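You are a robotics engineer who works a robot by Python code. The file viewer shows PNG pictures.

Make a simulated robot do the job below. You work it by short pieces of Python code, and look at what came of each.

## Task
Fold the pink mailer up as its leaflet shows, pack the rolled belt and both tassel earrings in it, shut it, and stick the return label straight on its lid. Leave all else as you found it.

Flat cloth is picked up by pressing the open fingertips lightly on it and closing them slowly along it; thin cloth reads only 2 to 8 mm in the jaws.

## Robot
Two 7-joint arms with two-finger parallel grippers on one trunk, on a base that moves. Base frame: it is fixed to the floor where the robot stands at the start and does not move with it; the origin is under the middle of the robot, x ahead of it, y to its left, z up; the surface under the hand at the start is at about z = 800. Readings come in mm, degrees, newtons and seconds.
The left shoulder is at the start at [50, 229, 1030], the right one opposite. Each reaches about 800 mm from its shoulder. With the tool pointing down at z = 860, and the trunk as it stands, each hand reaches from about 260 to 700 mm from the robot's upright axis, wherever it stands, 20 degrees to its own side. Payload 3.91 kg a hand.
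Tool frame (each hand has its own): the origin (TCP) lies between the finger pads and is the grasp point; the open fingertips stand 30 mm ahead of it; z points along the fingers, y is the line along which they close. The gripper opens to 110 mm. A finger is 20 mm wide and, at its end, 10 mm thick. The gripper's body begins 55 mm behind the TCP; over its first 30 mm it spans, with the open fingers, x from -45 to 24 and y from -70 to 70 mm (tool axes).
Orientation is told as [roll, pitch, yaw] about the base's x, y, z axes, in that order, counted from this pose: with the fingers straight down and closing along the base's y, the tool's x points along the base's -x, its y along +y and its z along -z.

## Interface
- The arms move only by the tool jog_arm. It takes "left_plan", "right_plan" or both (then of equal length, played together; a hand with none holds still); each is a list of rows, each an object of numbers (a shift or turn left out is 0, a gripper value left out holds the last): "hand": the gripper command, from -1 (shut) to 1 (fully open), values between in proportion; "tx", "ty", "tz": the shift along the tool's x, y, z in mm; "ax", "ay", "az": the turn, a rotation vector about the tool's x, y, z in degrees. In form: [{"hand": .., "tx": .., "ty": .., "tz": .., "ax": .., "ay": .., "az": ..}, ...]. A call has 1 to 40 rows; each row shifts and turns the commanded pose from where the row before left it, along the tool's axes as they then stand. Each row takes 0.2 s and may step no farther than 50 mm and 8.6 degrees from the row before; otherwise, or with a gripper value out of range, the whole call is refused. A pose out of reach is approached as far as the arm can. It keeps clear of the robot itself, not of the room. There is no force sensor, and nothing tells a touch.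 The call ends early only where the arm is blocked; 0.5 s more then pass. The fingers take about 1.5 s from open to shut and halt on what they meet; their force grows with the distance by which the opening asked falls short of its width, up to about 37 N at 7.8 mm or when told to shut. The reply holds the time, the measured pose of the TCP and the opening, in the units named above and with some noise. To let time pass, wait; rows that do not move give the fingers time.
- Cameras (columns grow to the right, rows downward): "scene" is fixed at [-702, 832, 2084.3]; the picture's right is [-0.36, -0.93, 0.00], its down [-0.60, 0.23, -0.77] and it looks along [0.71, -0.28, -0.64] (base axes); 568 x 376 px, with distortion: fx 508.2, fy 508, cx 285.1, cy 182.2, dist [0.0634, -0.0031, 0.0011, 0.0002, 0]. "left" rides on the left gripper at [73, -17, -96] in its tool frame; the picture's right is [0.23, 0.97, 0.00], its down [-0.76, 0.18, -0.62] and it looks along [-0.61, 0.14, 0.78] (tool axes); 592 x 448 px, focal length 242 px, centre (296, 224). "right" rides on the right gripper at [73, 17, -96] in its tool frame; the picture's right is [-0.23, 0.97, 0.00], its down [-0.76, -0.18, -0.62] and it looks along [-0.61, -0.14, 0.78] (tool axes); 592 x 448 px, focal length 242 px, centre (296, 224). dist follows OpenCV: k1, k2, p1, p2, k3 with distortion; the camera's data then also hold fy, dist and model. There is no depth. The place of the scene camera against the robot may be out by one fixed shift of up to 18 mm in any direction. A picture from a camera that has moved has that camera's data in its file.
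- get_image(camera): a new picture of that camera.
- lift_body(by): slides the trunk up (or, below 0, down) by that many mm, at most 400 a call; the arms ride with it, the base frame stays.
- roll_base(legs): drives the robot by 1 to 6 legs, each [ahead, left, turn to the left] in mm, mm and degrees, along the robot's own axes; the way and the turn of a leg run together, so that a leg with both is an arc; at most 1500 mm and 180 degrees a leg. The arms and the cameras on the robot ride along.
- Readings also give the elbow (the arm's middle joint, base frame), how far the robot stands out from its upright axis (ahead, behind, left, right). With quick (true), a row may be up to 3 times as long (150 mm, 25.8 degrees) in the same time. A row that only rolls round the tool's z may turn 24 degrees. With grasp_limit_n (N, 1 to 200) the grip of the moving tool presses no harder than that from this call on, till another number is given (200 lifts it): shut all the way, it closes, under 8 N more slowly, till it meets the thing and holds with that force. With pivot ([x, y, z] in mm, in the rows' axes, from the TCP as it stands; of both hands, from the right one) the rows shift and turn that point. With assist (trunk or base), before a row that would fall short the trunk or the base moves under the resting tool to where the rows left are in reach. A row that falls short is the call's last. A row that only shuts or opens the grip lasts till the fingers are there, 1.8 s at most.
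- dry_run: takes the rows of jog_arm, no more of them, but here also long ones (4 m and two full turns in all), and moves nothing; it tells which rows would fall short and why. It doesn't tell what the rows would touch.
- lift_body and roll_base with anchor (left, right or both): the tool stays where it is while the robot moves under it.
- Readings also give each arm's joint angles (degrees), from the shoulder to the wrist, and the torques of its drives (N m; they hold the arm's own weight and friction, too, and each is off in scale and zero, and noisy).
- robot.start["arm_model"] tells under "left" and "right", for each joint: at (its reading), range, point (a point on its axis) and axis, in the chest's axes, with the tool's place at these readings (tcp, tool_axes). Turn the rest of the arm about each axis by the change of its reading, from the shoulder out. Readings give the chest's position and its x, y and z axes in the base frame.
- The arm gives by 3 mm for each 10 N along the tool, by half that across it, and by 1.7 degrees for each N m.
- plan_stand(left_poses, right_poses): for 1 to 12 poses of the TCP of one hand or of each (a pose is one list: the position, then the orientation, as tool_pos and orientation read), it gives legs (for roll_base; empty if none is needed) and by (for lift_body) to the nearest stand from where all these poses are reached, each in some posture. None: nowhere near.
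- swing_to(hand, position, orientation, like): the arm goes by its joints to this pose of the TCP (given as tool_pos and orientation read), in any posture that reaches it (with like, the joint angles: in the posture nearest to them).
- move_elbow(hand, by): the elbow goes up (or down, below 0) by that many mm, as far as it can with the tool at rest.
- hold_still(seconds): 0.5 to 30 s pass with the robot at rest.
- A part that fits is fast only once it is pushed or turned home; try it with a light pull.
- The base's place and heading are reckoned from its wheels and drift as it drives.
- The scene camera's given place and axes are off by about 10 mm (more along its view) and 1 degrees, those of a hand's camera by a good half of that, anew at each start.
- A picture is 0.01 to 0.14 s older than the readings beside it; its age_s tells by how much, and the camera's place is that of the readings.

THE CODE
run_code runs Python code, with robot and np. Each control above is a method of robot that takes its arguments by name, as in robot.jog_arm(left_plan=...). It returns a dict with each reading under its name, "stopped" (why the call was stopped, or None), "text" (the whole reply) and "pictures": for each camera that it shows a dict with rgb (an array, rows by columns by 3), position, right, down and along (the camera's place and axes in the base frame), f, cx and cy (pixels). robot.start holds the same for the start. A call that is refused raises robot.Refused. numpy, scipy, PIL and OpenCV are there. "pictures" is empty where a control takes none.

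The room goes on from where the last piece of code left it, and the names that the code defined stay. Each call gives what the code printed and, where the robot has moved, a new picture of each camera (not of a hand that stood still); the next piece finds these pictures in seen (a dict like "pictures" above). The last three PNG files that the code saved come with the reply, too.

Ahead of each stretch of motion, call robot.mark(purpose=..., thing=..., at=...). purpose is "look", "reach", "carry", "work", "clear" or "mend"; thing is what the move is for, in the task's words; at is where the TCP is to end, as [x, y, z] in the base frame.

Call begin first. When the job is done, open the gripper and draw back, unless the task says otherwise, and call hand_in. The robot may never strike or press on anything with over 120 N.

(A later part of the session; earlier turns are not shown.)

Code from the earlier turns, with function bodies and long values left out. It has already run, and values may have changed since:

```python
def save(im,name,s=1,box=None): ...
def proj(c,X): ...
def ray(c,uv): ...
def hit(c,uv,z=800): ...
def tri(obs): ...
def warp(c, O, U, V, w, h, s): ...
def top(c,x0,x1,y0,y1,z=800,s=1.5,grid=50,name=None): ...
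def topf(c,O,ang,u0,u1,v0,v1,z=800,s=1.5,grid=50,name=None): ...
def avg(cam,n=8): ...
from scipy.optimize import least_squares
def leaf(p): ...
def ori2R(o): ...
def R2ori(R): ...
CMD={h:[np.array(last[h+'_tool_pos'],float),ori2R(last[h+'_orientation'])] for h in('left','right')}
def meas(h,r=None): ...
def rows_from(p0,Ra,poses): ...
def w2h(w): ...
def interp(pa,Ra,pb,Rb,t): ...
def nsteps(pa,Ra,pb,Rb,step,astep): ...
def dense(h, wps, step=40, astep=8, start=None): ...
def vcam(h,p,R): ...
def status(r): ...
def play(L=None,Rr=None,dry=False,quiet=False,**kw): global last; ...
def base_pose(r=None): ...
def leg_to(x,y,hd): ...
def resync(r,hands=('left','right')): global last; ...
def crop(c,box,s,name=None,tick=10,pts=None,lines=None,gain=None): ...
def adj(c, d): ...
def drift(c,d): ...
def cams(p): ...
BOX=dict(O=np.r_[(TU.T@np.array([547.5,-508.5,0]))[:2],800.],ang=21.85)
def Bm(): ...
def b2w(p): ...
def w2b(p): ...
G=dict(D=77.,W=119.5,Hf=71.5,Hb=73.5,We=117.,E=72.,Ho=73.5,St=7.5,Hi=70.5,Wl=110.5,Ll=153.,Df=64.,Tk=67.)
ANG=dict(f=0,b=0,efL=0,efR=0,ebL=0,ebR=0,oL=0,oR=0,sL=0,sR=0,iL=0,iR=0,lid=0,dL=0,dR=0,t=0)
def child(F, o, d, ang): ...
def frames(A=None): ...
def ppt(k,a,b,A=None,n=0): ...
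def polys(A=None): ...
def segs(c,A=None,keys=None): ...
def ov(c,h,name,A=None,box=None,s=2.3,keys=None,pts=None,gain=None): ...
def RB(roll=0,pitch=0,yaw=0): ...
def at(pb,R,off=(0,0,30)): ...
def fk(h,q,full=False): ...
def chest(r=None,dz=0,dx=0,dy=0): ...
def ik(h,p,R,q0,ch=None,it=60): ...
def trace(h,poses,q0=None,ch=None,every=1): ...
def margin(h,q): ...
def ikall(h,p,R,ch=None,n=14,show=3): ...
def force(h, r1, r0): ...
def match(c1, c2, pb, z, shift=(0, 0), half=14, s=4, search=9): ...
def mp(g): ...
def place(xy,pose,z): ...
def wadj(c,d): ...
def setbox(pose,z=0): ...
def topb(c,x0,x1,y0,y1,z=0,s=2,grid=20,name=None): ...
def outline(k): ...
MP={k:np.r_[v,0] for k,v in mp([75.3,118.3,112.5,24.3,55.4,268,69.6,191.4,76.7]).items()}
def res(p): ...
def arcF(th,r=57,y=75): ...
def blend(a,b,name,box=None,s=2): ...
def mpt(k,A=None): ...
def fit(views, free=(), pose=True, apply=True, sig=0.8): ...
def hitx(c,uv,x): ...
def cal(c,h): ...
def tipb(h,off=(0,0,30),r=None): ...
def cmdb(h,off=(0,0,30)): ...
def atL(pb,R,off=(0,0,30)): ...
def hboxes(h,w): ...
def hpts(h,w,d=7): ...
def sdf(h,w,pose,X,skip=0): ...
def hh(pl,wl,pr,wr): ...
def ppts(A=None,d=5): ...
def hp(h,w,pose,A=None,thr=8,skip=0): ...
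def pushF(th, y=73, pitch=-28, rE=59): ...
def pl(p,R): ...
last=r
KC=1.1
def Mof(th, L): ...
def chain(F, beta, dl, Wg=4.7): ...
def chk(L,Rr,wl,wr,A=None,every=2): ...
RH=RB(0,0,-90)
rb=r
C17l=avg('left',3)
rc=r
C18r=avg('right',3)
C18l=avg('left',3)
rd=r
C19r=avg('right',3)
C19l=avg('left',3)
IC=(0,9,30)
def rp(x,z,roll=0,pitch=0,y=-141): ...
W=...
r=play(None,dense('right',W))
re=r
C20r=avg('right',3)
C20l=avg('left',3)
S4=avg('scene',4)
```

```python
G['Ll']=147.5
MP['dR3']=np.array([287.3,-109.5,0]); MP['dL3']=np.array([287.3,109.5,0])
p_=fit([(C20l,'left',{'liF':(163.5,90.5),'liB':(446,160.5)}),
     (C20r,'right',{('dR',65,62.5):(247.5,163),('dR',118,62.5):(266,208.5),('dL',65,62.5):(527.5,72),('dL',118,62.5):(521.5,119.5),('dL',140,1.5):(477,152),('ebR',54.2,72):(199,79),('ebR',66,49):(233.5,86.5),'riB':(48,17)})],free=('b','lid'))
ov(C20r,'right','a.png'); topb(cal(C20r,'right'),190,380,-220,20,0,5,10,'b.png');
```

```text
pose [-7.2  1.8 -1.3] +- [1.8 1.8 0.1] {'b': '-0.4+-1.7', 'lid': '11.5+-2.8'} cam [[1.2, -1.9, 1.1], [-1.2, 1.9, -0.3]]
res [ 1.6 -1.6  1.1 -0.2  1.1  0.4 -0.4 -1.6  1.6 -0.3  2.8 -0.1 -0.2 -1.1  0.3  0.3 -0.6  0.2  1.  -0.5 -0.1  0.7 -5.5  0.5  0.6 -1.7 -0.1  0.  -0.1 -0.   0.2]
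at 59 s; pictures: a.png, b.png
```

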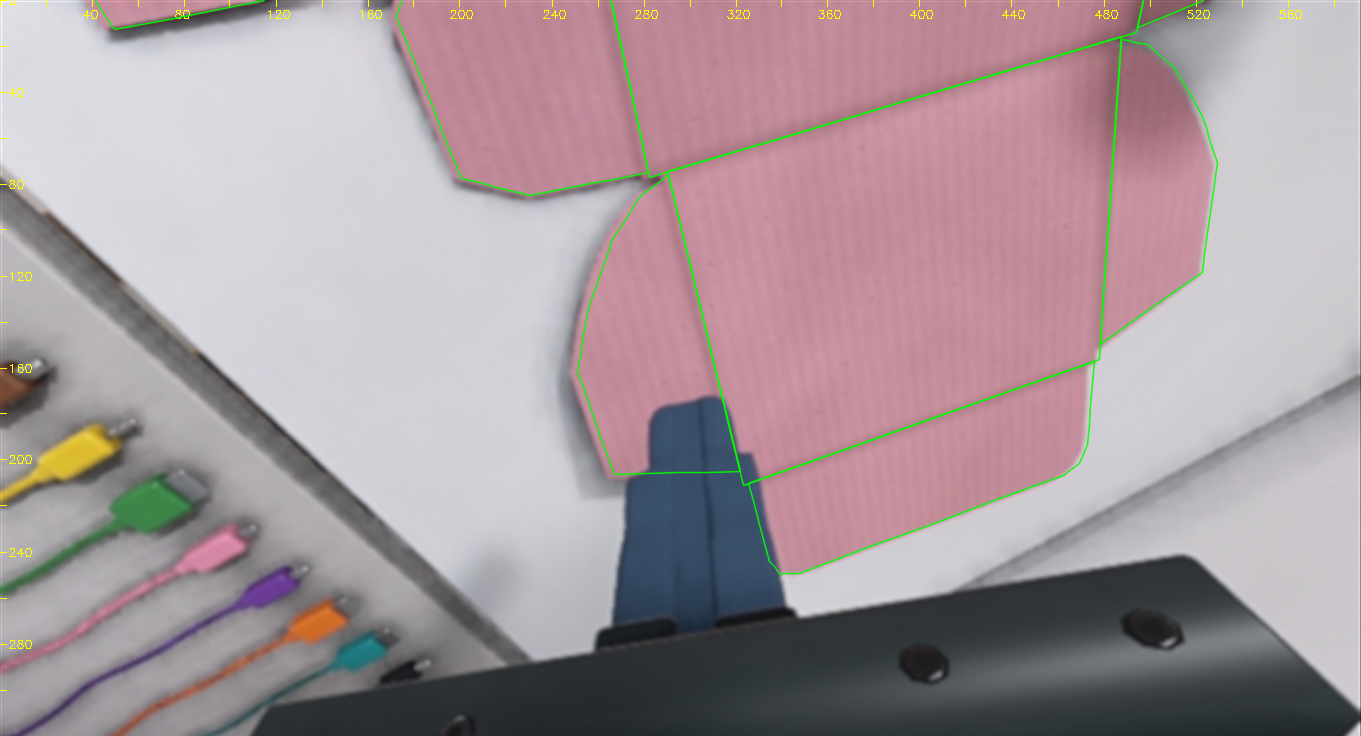

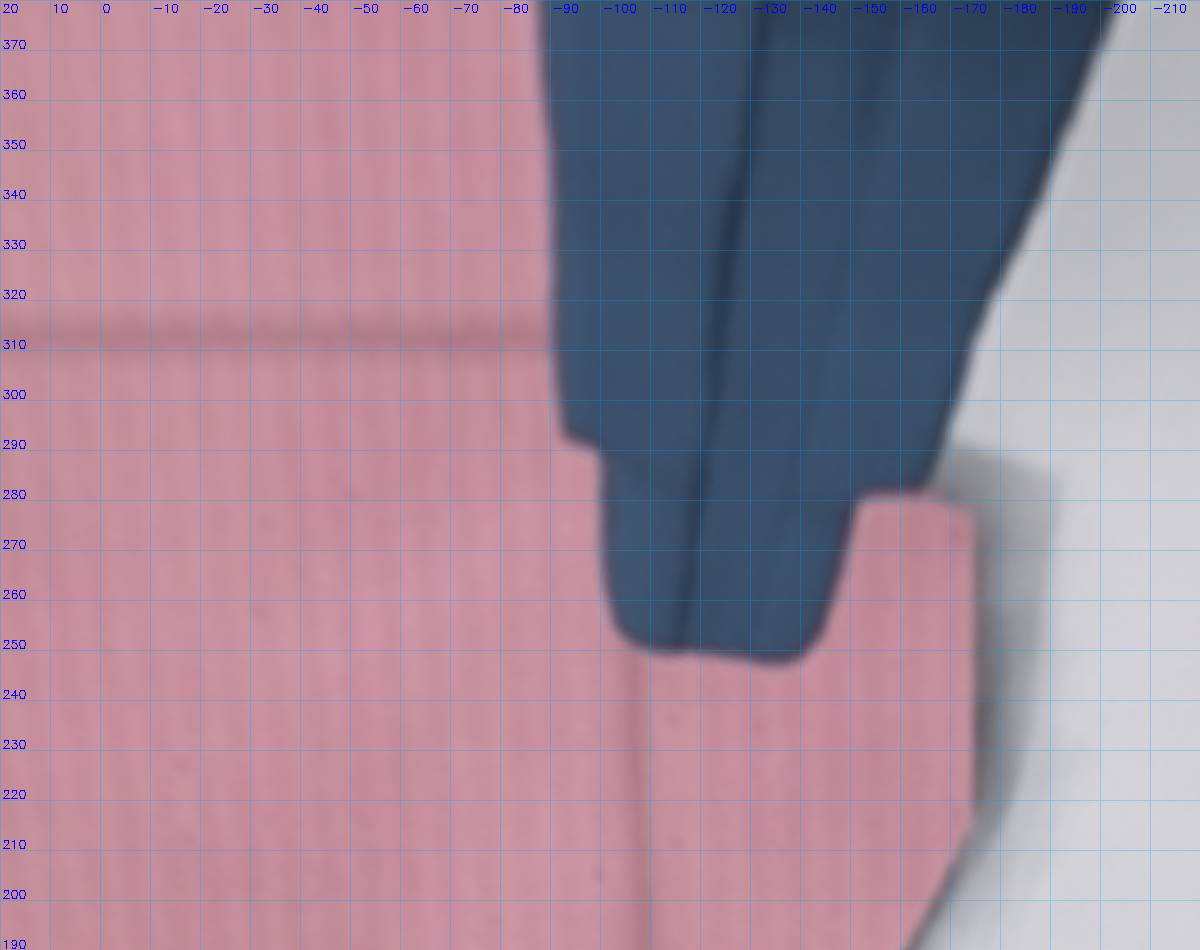

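```python
robot.mark(purpose='mend',thing='lid of the pink mailer: catch its edge again',at=list(rp(291,8,15)[0]))
W=[(*rp(240,110,15)[:3],36),(*rp(283,66,15)[:3],32),(*rp(292,35,15)[:3],18),(*rp(290,8,15)[:3],14)]
L_=dense('right',W); play(None,L_,dry=True)
r=play(None,L_); rf=r
C21r=avg('right',4)
ov(C21r,'right','a.png'); print(tipb('right',IC))
```

```text
right every row is in reach
left pos [594.9 -46.1 833.8] ori [0.1, 0.1, -78.7] w 89.4 | err [-1.4  0.8 12.2] [ 0.1 -0.1 -0.9] q [84, 15, -105, 67, 91, -73, -68]
right pos [ 958.6 -381.3  840.7] ori [15.2, -0.2, 11.0] w 0.0 | err [0.7 1.2 2.7] [ 0.2 -0.2  0.1] q [72, 45, -79, 44, -84, 72, -154]
t 61.1 stopped None chest [239.2, -463.0, 1150.5]
[ 290.95927944 -139.88403793   10.72377929]
at 61 s; pictures: scene, right, a.png
```

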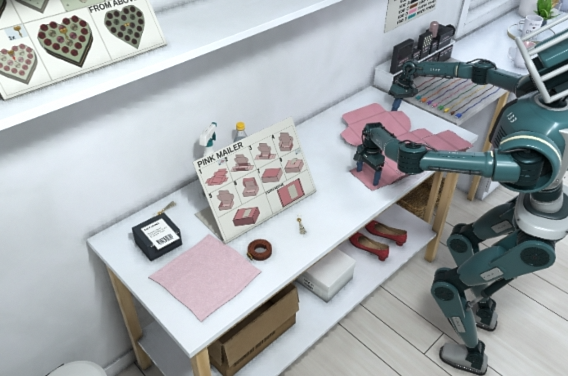

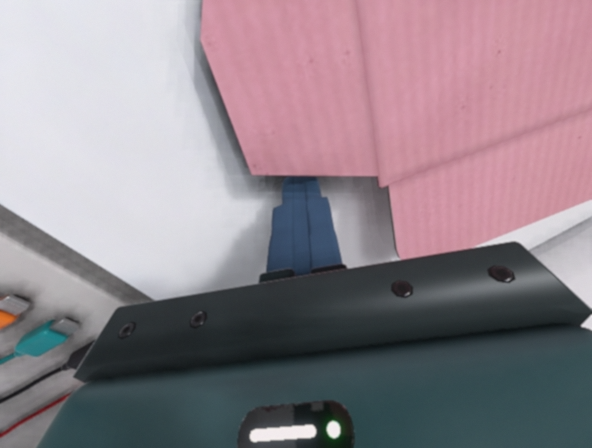

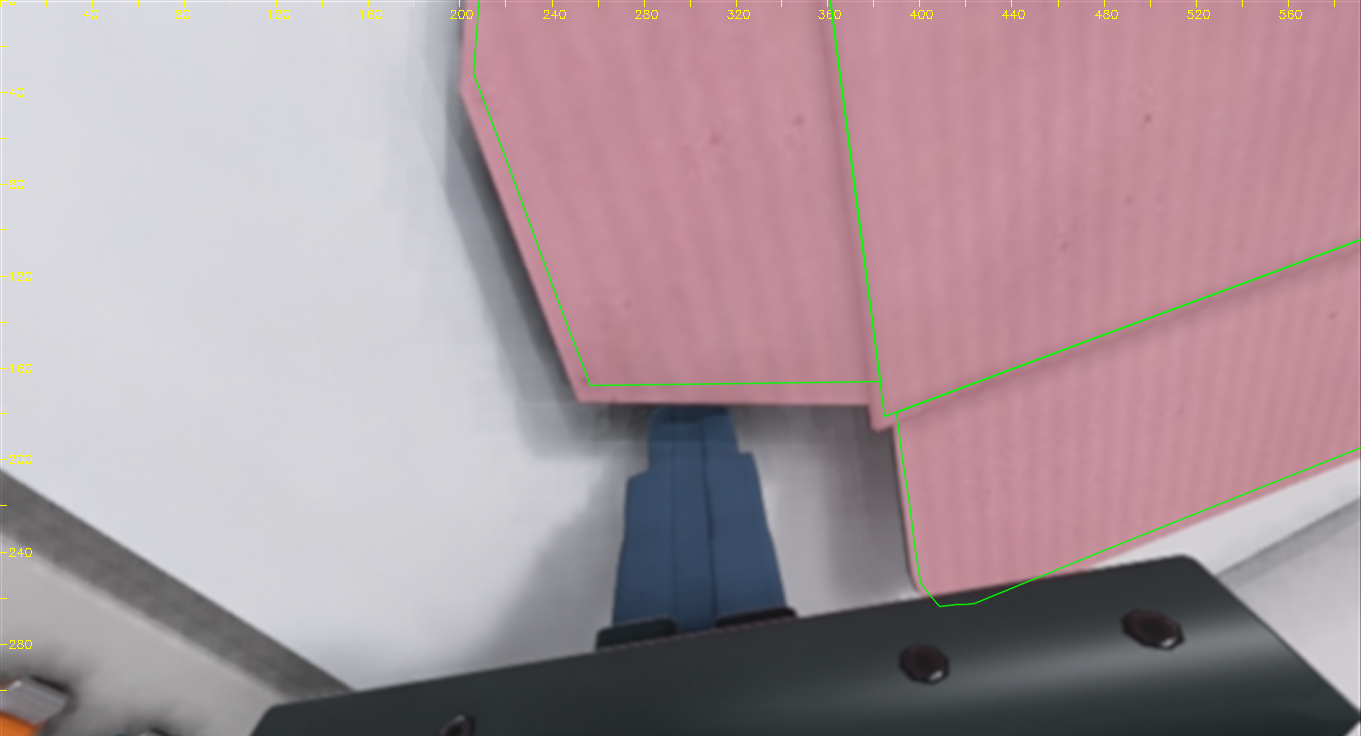

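```python
for a_,b_ in (((247.5,163),(200.5,39)),((266,208.5),(252,175))):
    X,e=tri([(cal(C20r,'right'),a_),(cal(C21r,'right'),b_)]); print(w2b(X).round(1),e)
c=cal(C21r,'right')
for z in (20,24,28): 
    a_,b_,c_=[w2b(hit(c,uv,BOX['O'][2]+z+dz)) for uv,dz in(((200.5,39),-12),((252,175),-2),((378,176),2.5))]
    print(z,a_.round(1),b_.round(1),c_.round(1),np.linalg.norm(b_-a_).round(1),np.linalg.norm(c_-b_).round(1))
def Mset(th,L,set_):
    return min(KC*L*np.radians(th-set_),Mof(th,L)) if th>0 else KC*L*np.radians(th-set_)
def chain2(F,beta,dl,b,l,lset=17,Wg=4.7):
    fx,fz=-F*np.cos(np.radians(beta)),F*np.sin(np.radians(beta)); wb,wl=Wg*0.026,Wg*0.058
    tb,tl=np.radians(b),np.radians(b+l); H=0.0717*np.array([np.cos(tb),np.sin(tb)]); u=np.array([np.cos(tl),np.sin(tl)]); C=H+dl*u
    m=lambda r:r[0]*fz-r[1]*fx
    return [m(C)-wb*H[0]/2-wl*(H[0]+0.1*u[0])-Mof(b,0.231), m(dl*u)-wl*0.1*u[0]-Mset(l,0.216,lset)],C
for beta in (40,20,0,-20):
    out=[]
    for b in (0,2,5,10,15,20,28,35,42,50,60):
        s=least_squares(lambda v:np.array(chain2(v[0],beta,0.129,b,v[1])[0])*100,[1,20+b*0.6])
        C=chain2(s.x[0],beta,0.129,b,s.x[1])[1]*1000
        out.append('b%d l%d F%.1f (%.0f,%.0f)'%(b,s.x[1],s.x[0],C[0]+75.4,C[1]))
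    print(beta,' | '.join(out))
```

```text
[ 212.3 -174.    10.1] [array([ 0.6, -0.2]), array([-1.6,  0.5])]
[ 266.  -173.1   21.5] [array([-0.5,  0.3]), array([ 1.2, -0.6])]
20 [ 212.2 -173.4    8. ] [ 267.6 -173.8   18. ] [ 291.  -108.7   22.5] 56.3 69.4
24 [ 212.4 -173.3   12. ] [ 265.8 -173.7   22. ] [ 288.3 -111.    26.5] 54.4 66.8
28 [ 212.6 -173.2   16. ] [ 264.1 -173.6   26. ] [ 285.7 -113.3   30.5] 52.5 64.3
40 b0 l19 F0.3 (269,43) | b2 l20 F0.4 (266,52) | b5 l23 F0.4 (261,67) | b10 l26 F0.5 (249,90) | b15 l30 F0.6 (235,110) | b20 l33 F0.7 (219,129) | b28 l38 F0.8 (189,152) | b35 l42 F1.0 (162,167) | b42 l45 F1.2 (133,177) | b50 l45 F1.3 (109,183) | b60 l44 F1.5 (78,187)
20 b0 l20 F0.5 (268,44) | b2 l21 F0.5 (265,54) | b5 l24 F0.5 (260,69) | b10 l28 F0.6 (248,92) | b15 l31 F0.7 (233,113) | b20 l35 F0.7 (216,131) | b28 l41 F0.9 (185,154) | b35 l45 F1.0 (155,168) | b42 l49 F1.1 (126,177) | b50 l49 F1.1 (101,182) | b60 l48 F1.2 (70,184)
0 b0 l22 F1.0 (266,50) | b2 l24 F1.0 (263,60) | b5 l26 F0.9 (257,74) | b10 l30 F0.9 (244,96) | b15 l34 F0.9 (228,117) | b20 l38 F0.9 (211,134) | b28 l44 F1.0 (178,156) | b35 l48 F1.0 (148,169) | b42 l52 F1.1 (117,176) | b50 l52 F1.1 (93,181) | b60 l52 F1.1 (62,181)
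-20 b0 l14 F-1.4 (272,33) | b2 l14 F-2.0 (271,39) | b5 l37 F2.1 (242,94) | b10 l38 F1.7 (231,109) | b15 l40 F1.5 (217,125) | b20 l43 F1.4 (200,140) | b28 l48 F1.3 (168,159) | b35 l53 F1.3 (138,170) | b42 l57 F1.3 (107,175) | b50 l57 F1.2 (84,178) | b60 l56 F1.2 (54,178)
at 61 s; pictures: none, as the robot has not moved
```

```python
CP=(10,9,14)
def rq(x,z,pitch=0,roll=15,y=-141): R=RB(roll,pitch,0); return (at([x,y,z],R,CP),R,None,30)
print(cmdb('right',CP))
robot.mark(purpose='work',thing='back wall of the pink mailer: raise it by the lid',at=list(rq(213,128,10)[0]))
W=[rq(278,20,y=-145),rq(274.7,21,y=-145),rq(273.6,26,y=-145),rq(272,33,y=-145),rq(269.2,41.5,y=-145),rq(265.7,51.5,y=-145),rq(260.5,66.5,y=-145),rq(254.7,78,y=-145),rq(247.7,89.5,1,y=-145),rq(240,100,3,y=-145),rq(231.7,110.5,5,y=-145),rq(222.7,119.5,7,y=-145),rq(212.7,128,10,y=-145)]
L_=dense('right',W); play(None,L_,dry=True)
r=play(None,L_); rg=r
C22r=avg('right',3); C22l=avg('left',3); S5=avg('scene',4)
A_=dict(b=21,lid=37)
ov(C22r,'right','a.png',A=A_); ov(S5,'scene','c.png',A=A_,box=(320,40,490,200),s=6); print(force('left',rg,rb),hp('right',0,CMD['right'],A_,thr=15))
```

```text
[ 280.         -145.14110472   23.45481322]
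right every row is in reach
left pos [594.9 -46.1 833.8] ori [0.1, 0.1, -78.5] w 89.4 | err [-1.4  0.8 12.2] [ 0.1 -0.1 -0.7] q [84, 15, -105, 67, 91, -73, -68]
right pos [ 894.1 -394.8  942.8] ori [15.2, 9.5, 10.5] w 0.0 | err [ 0.5 -0.   2.1] [ 0.3 -0.5 -0.5] q [79, 56, -77, 67, -80, 88, -138]
t 64.0 stopped None chest [239.3, -463.0, 1150.5]
(array([-0.5, -0.2,  0.8]), array([-0.05,  0.45,  0.66,  0.32,  0.24,  0.22,  0.48])) {'dR': (3.2, 0)}
at 64 s; pictures: scene, right, a.png, c.png
```

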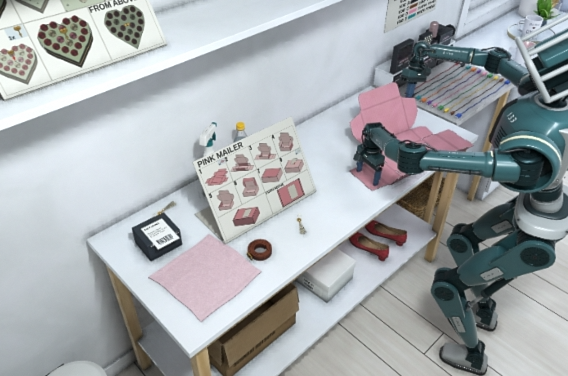

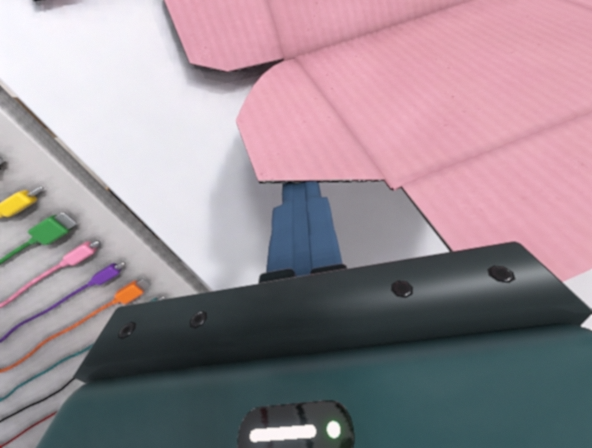

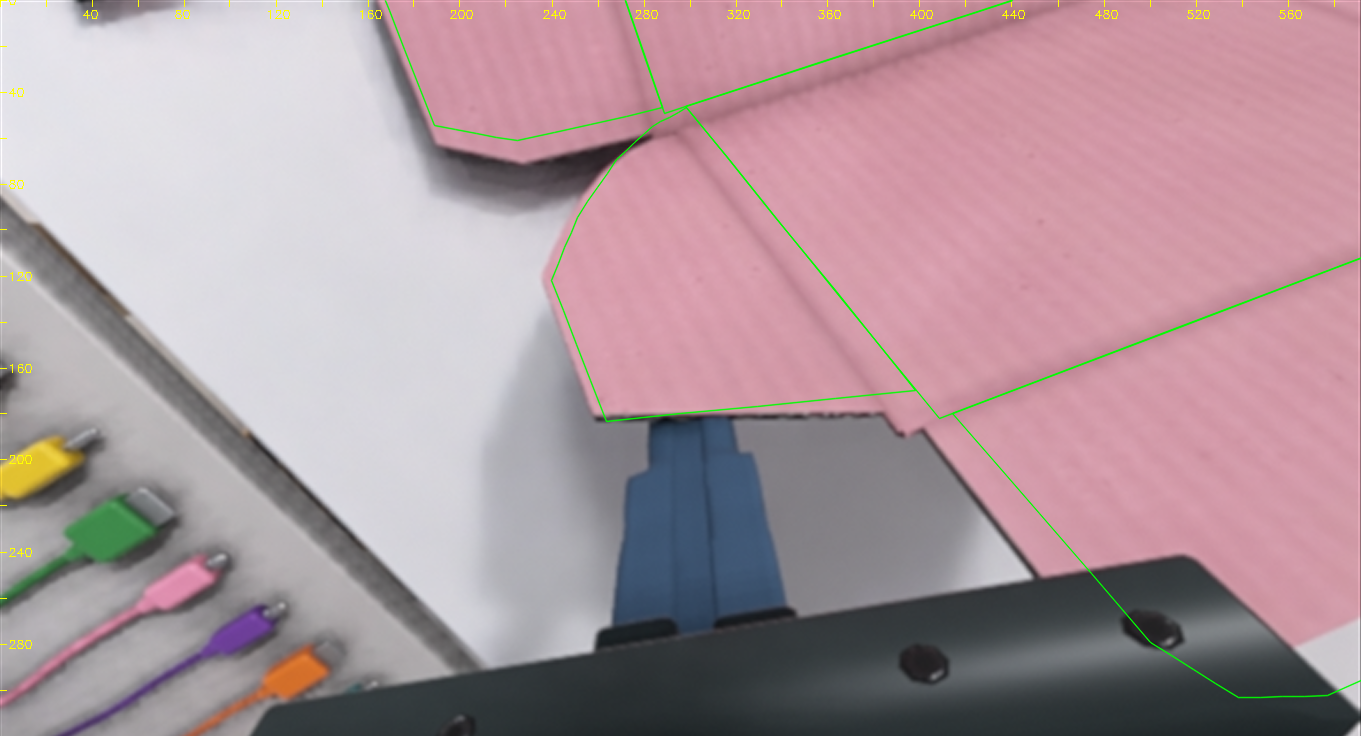

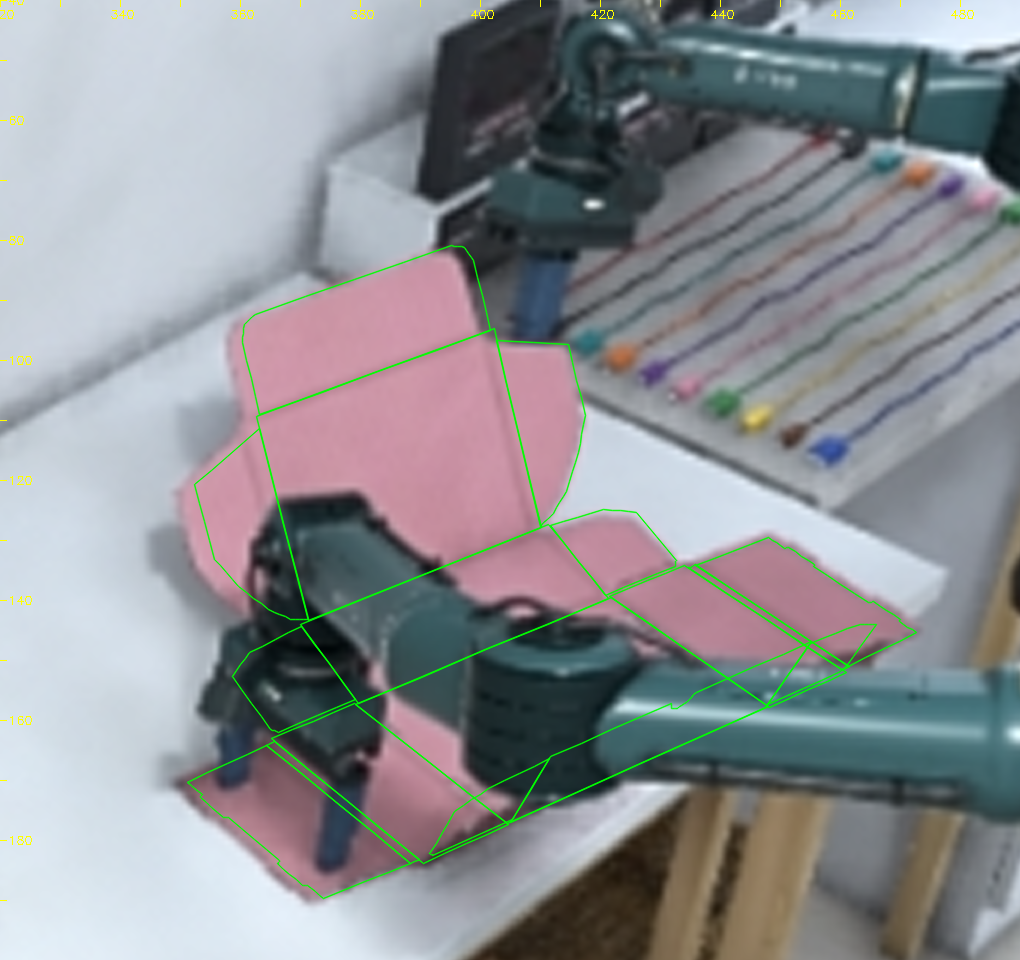

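```python
def outline(k,_o=outline):
    if k[0]=='d': return [(1,0),(140.5,0),(119,63.5),(65,63.5),(41,50),(18,31),(6,15)]
    return _o(k)
G['Wl']=109; ppts()
ANG.update(b=17,lid=38)
p_=fit([(C22r,'right',{('dR',65,63.5):(236,120.5),('dR',119,63.5):(259,180.5),('dR',140.5,0):(385,179.5),('lid',-109,147.5):(394,190),('ebR',54.2,72):(191,62.5),('ebR',66,49):(228,70.5),('lid',-109,0):(296,57)}),
        (C22l,'left',{'liF':(163.5,90.5),'liB':(446,160.5)})],free=('b','lid','dR'))
ov(C22r,'right','a.png'); 
Q=(b2w(ppt('dR',129,32))-meas('right')[0])@meas('right')[1]; print('edge in tool',Q.round(1), ppt('dR',129,32))
```

```text
pose [ 0.3  1.  -0.1] +- [2.3 1.  0.2] {'b': '12.3+-1.1', 'lid': '44.9+-1.1', 'dR': '7.7+-0.6'} cam [[-1.8, 1.0, -0.3], [1.8, -1.0, 1.1]]
res [-2.   0.6 -0.3  0.3 -0.7  0.1  0.6  1.2  0.3 -1.2 -0.7  2.3  0.5 -0.8 -0.4 -0.7 -0.4  2.  -0.6  1.1 -0.1  0.4  0.4  0.   0.   0.  -0.  -0.1  0.1  0.1]
edge in tool [10.8 12.7 19.4] [ 211.79255869 -140.70968182  125.99017463]
at 64 s; pictures: a.png
```

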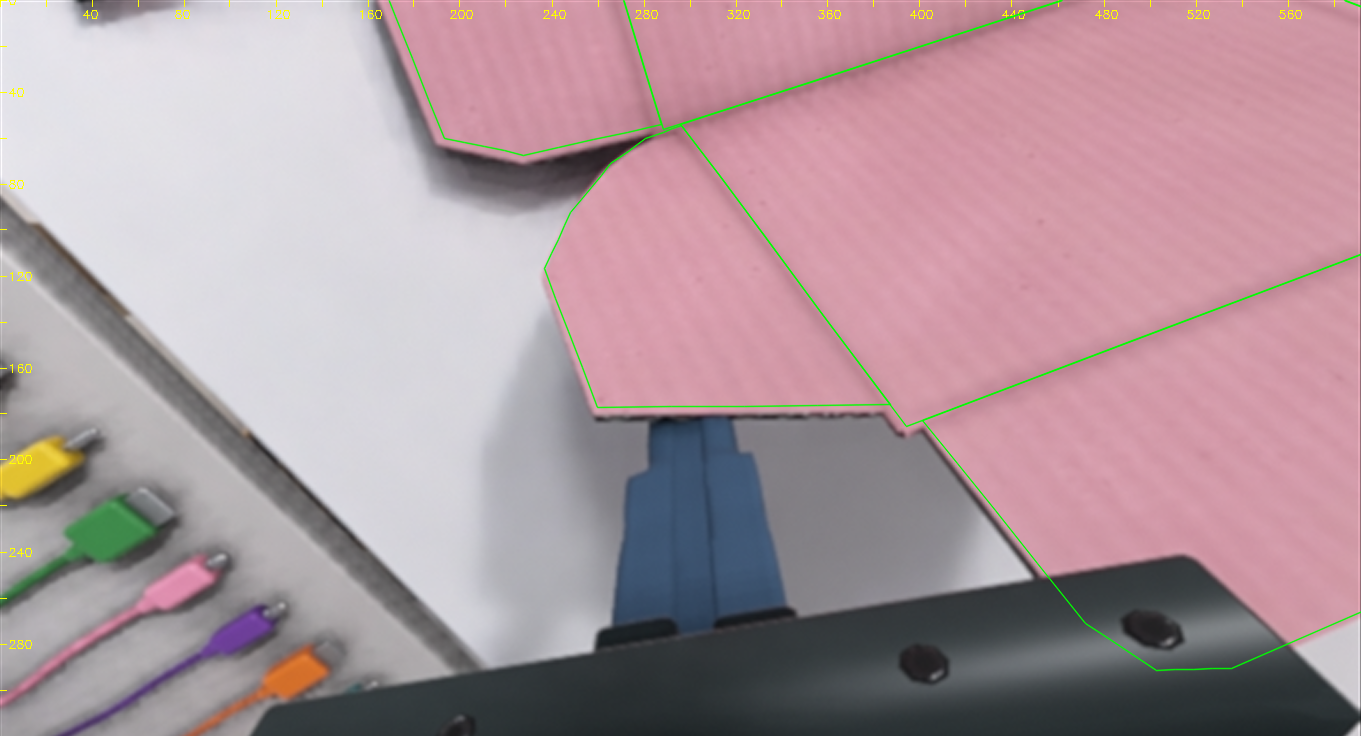

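```python
TE=(10,0,30)
def rt(x,y,z,roll,pitch,yaw=0,st=30): R=RB(roll,pitch,yaw); return (at([x,y,z],R,TE),R,None,st)
print(cmdb('right',TE))
robot.mark(purpose='work',thing='back wall of the pink mailer: raise it by the lid',at=list(rt(112,-143,153,15,28)[0]))
W=[rt(197,-149,120,15,14),rt(183,-148,129,15,18),rt(167,-147,137,15,21),rt(150,-146,144,15,24),rt(131,-145,149,15,26),rt(112,-143,153,15,28)]
print(hp('right',0,W[2],dict(b=25,lid=51,dR=10),thr=15),hp('right',0,W[5],dict(b=40,lid=55,dR=14),thr=15))
L_=dense('right',W); play(None,L_,dry=True)
r=play(None,L_); rh=r
C23r=avg('right',3); C23l=avg('left',3); S6=avg('scene',4)
A_=dict(b=40,lid=55,dR=14)
ov(C23r,'right','a.png',A=A_); ov(S6,'scene','c.png',A=A_,box=(320,40,490,200),s=6); print(force('left',rh,rb))
```

```text
[ 209.52606654 -150.27540641  110.4859971 ]
{'t': (14.3, 4), 'dR': (4.6, 0)} {'dR': (-0.6, 0)}
right every row is in reach
left pos [595.  -46.  833.9] ori [0.0, 0.1, -78.5] w 89.4 | err [-1.3  0.9 12.3] [ 0.1  0.  -0.7] q [84, 15, -105, 67, 91, -73, -68]
right pos [ 803.9 -403.7  978.5] ori [15.0, 27.9, 10.7] w 0.0 | err [0.  0.9 1.2] [ 0.  -0.1 -0.2] q [80, 60, -77, 79, -65, 99, -124]
t 65.7 stopped None chest [239.2, -463.0, 1150.4]
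(array([-1.8, -0.4,  2.1]), array([0.25, 0.55, 0.64, 0.74, 0.29, 0.14, 0.5 ]))
at 66 s; pictures: scene, right, a.png, c.png
```

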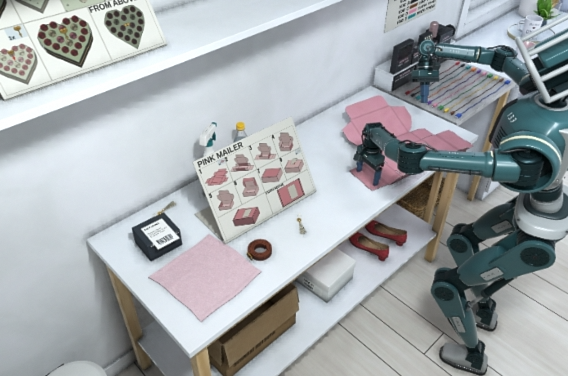

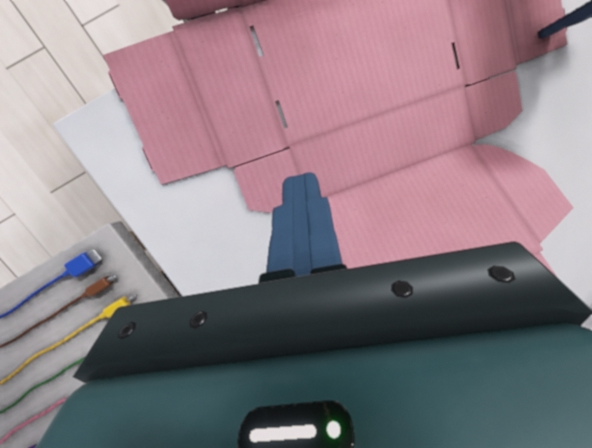

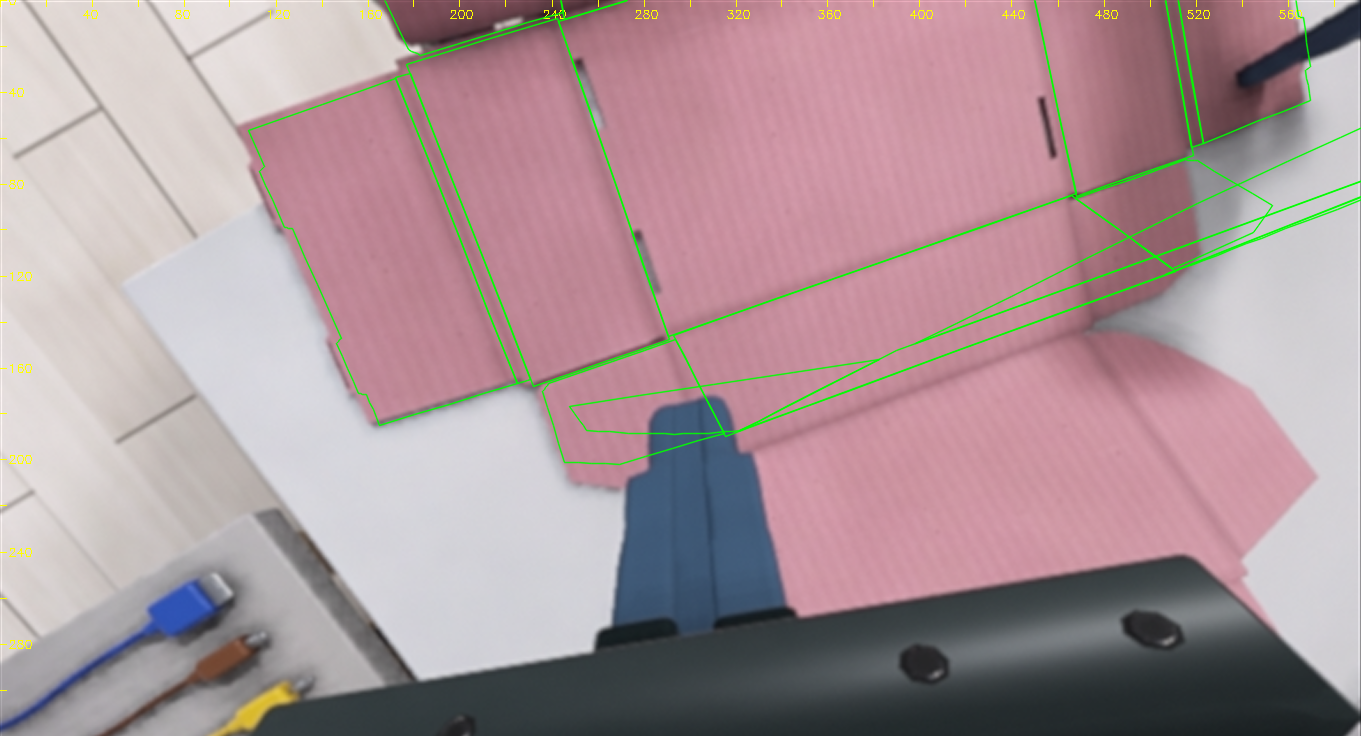

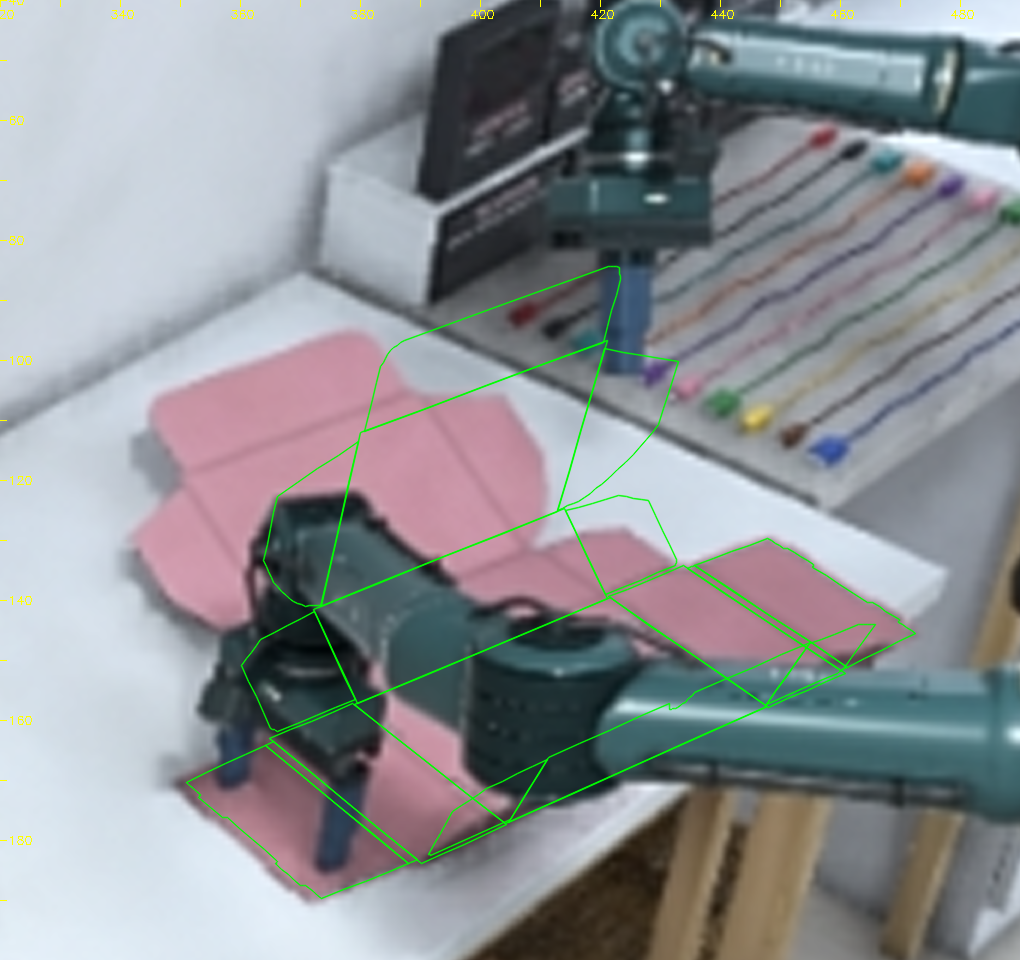

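```python
ANG.update(b=0,lid=22,dR=0)
p_=fit([(C23r,'right',{'riF':(103.5,55),'riB':(162,185),'roF':(172.5,26.5),'sRF1':(251,26),'sRB2':(286,127.5),'sLB1':(453,42.5),'sLB2':(458,68),'bBL':(466.5,85),('dL',65,63.5):(545,169.5),('dL',119,63.5):(573,207),('lid',109,0):(474,144),('dL',140.5,0):(540,242),'liB':(567,43.5),('ebR',54.2,72):(247.5,210)})],free=('b','lid'))
ov(C23r,'right','a.png'); print(tipb('left'),w2b(chest()[0]))
o,C=chest(); SH={h:o+C@np.array([50,229*s,0]) for h,s in(('left',1),('right',-1))}; print(w2b(SH['left']),w2b(SH['right']))
```

```text
pose [-0.8 -3.4 -0.1] +- [1.1 1.1 0.1] {'b': '-0.4+-1.3', 'lid': '25.6+-2.1'} cam [[0.0, 0.0, -1.1]]
res [ 0.   0.  -1.1  0.1  0.6 -1.1 -0.8  0.4  0.1  0.6  0.3  0.2  0.1 -1.  -0.3 -0.   1.1 -1.  -1.2  0.3 -0.7  1.5  0.3 -3.6 -0.9 -1.2  1.3  1.2  0.1  0.9 -0.3
 -0.  -0.1 -0.  -0.   0.1]
[ -2.66214969 241.73977318   2.3144552 ] [-430.02947469  -99.199665    347.01440951]
[-504.61563609  123.02212751  347.13730951] [-269.60672056 -270.10946722  347.09150951]
at 66 s; pictures: a.png
```

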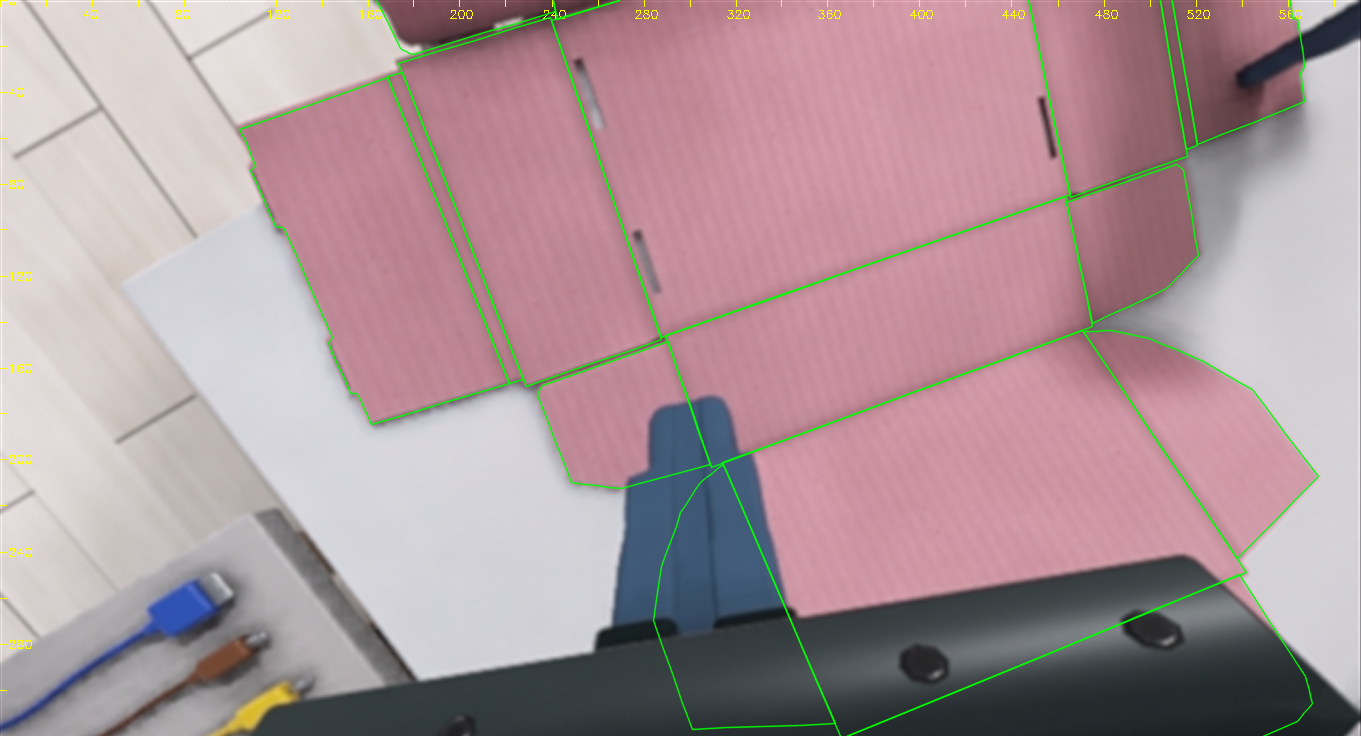

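```python
c=cal(C23r,'right'); TEDGE=[hit(c,uv,BOX['O'][2]-2) for uv in((54,124),(112,90))]; print('table corner/edge',[w2b(t).round() for t in TEDGE])
def Rflap(th,psi=30):
    t,p=np.radians(th),np.radians(psi); u=np.array([np.cos(t),0,np.sin(t)]); Y=np.array([0,1.,0])
    z=-u*np.cos(p)+Y*np.sin(p); x=u*np.sin(p)+Y*np.cos(p); return Bm()@np.stack([x,np.cross(z,x),z],1)
def hookpose(th,b,w,d,gap=0,tht=75,n=-2):
    R=Rflap(tht); E=ppt('dR',127.6,38,dict(b=b,lid=th-b,dR=0),n)+np.array([gap,0,0])
    return (at(E,R,(0,w/2,30-d/np.cos(np.radians(30)))),R,w,30)
def pinchpose(b,th,d=50,dr=0):
    R=Rflap(th); E=ppt('dR',127.6,38,dict(b=b,lid=th-b,dR=0),-1)+dr*np.array([np.cos(np.radians(b)),0,np.sin(np.radians(b))])
    return (at(E,R,(0,0,30-d/np.cos(np.radians(30)))),R,None,30)
RL2=RB(0,-10,0); HL=(atL([-30,0,-9.5],RL2,(-10,0,30)),RL2)
HL=(atL([-22,0,-8],RL2,(10,0,30)),RL2)
HL=(atL([-40,0,-8],RL2,(10,0,30)),RL2)
print('L',hp('left',110,HL,dict(b=138,lid=-43),thr=20))
seq=[(25.5,0,80,30),(45,4,60,32),(60,8,45,36),(75,12,30,45)]
for th,b,w,d in seq: print(th,hp('right',w,hookpose(th,b,w,d),dict(b=b,lid=th-b),thr=14))
PB=[(12,75),(30,77),(55,81),(80,86),(110,91),(138,95)]
for b,th in PB: print(b,hp('right',2,pinchpose(b,th),dict(b=b,lid=th-b),thr=14,skip=4),hh(HL,110,pinchpose(b,th),2))
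trace('right',[hookpose(25.5,0,80,-20,10)]+[hookpose(*s) for s in seq]+[pinchpose(*s) for s in PB],q0=[80,50,-80,60,-70,85,-50])
trace('left',[HL])
```

```text
table corner/edge [array([ -24., -344.,   -2.]), array([ -38., -276.,   -2.])]
L {'base': (-3.4, 2), 'table': np.float64(-6.0)}
25.5 {'dR': (-1.3, 1)}
45 {'dR': (-0.4, 1)}
60 {'lid': (12.4, 0), 'dR': (0.3, 1)}
75 {'lid': (3.6, 0), 'dR': (1.0, 0)}
12 {'t': (10.3, 7)} (167.4, 2)
30 {'t': (10.3, 7)} (160.0, 2)
55 {'t': (10.3, 7)} (139.4, 2)
80 {'t': (10.3, 7)} (110.9, 2)
110 {'t': (10.3, 7)} (76.6, 2)
138 {'t': (10.3, 7)} (57.4, 2)
0 [ 74  56 -78  53 -63  83 -63] err 0.0 elbow [  14. -387.  300.]
1 [ 69  55 -79  59 -63  75 -60] err 0.0 elbow [  11. -386.  281.]
2 [ 72  60 -79  68 -63  76 -54] err 0.0 elbow [   5. -407.  297.]
3 [ 73  64 -79  76 -64  75 -49] err 0.0 elbow [  -3. -424.  305.]
4 [ 73  67 -79  84 -65  73 -44] err 0.0 elbow [ -12. -439.  310.]
5 [ 73  65 -79  80 -64  73 -46] err 0.0 elbow [  -6. -429.  306.]
6 [ 74  68 -78  86 -66  73 -43] err 0.0 elbow [ -12. -441.  315.]
7 [ 76  73 -78  98 -69  70 -37] err 0.0 elbow [ -28. -464.  325.]
8 [ 77  78 -77 111 -74  66 -30] err 0.0 elbow [ -47. -486.  333.]
9 [ 76  84 -78 124 -83  61 -21] err 0.0 elbow [ -68. -506.  338.]
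10 [ 73  87 -80 134 -94  55 -14] err 0.0 elbow [ -81. -517.  340.]
0 [  75   -2 -100   86   67  -75   62] err 0.0 elbow [-232.  248.  266.]
at 66 s; pictures: none, as the robot has not moved
```

```python
HL=(atL([-35,0,-8],RL2,(10,0,30)),RL2)
pre=hookpose(25.5,0,80,-8,12)
robot.mark(purpose='mend',thing='pink mailer: hold the base and straddle the dust flap',at=list(pre[0]))
Rm=RB(0,-3,-60); Rn=RB(0,-8,-20)
L=dense('left',[(atL([0,236,22],RH),RH,None,17),(atL([5,150,34],Rm),Rm,110,30),(atL([-10,50,30],Rn),Rn,None,30),(atL([-35,0,10],RL2,(10,0,30)),RL2,None,22),(HL[0],RL2,None,6)],astep=8.3)
Rr=dense('right',[(pre[0]+np.array([0,0,45])-Bm()@np.array([12,0,0]),interp(*CMD['right'],pre[0],pre[1],0.8)[1],80,25),(pre[0],pre[1],80,15)],astep=7)
chk(L,Rr,110,80); print([hp('left',100,q,thr=4) for q in L[2::2]]); print([hp('right',80,q,thr=8) for q in Rr[::2]])
play(L,Rr,dry=True)
```

```text
hh [298.1, 294.5, 287.1, 288.4, 254.7, 226.8, 211.4, 207.0, 206.8]
[{}, {}, {}, {}, {}, {}, {}, {'base': (-3.4, 0), 'table': np.float64(-6.0)}]
[{}, {}, {}, {}, {}, {}, {}]
left every row is in reach
right every row is in reach
at 66 s; pictures: scene
```

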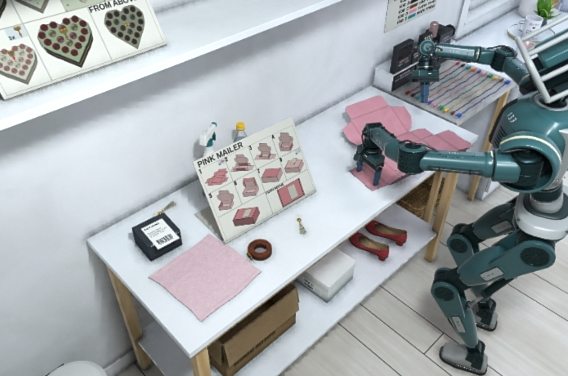

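```python
r=play(L,Rr); ri=r
C24r=avg('right',4); C24l=avg('left',4)
ov(C24r,'right','a.png'); ov(C24l,'left','b.png'); print(tipb('left',(10,0,30)),last['left_joint torques'])
```

```text
left pos [ 611.1 -288.4  834.2] ori [0.0, -10.1, 10.7] w 109.8 | err [-1.7  0.2  9.3] [ 0.  -0.1 -0. ] q [84, -4, -108, 86, 75, -68, 64]
right pos [ 915.4 -402.2  901.1] ori [-17.0, 29.1, -88.0] w 80.0 | err [0.1 1.2 1.4] [ 0.2 -0.2 -0.3] q [74, 55, -81, 53, -61, 81, -63]
t 69.6 stopped None chest [238.0, -462.6, 1152.9]
[-36.60251855   0.53692092   1.32564685] [5.79, -0.19, 0.53, -0.47, -0.07, 0.56, 0.08]
at 70 s; pictures: scene, right, left, a.png, b.png
```

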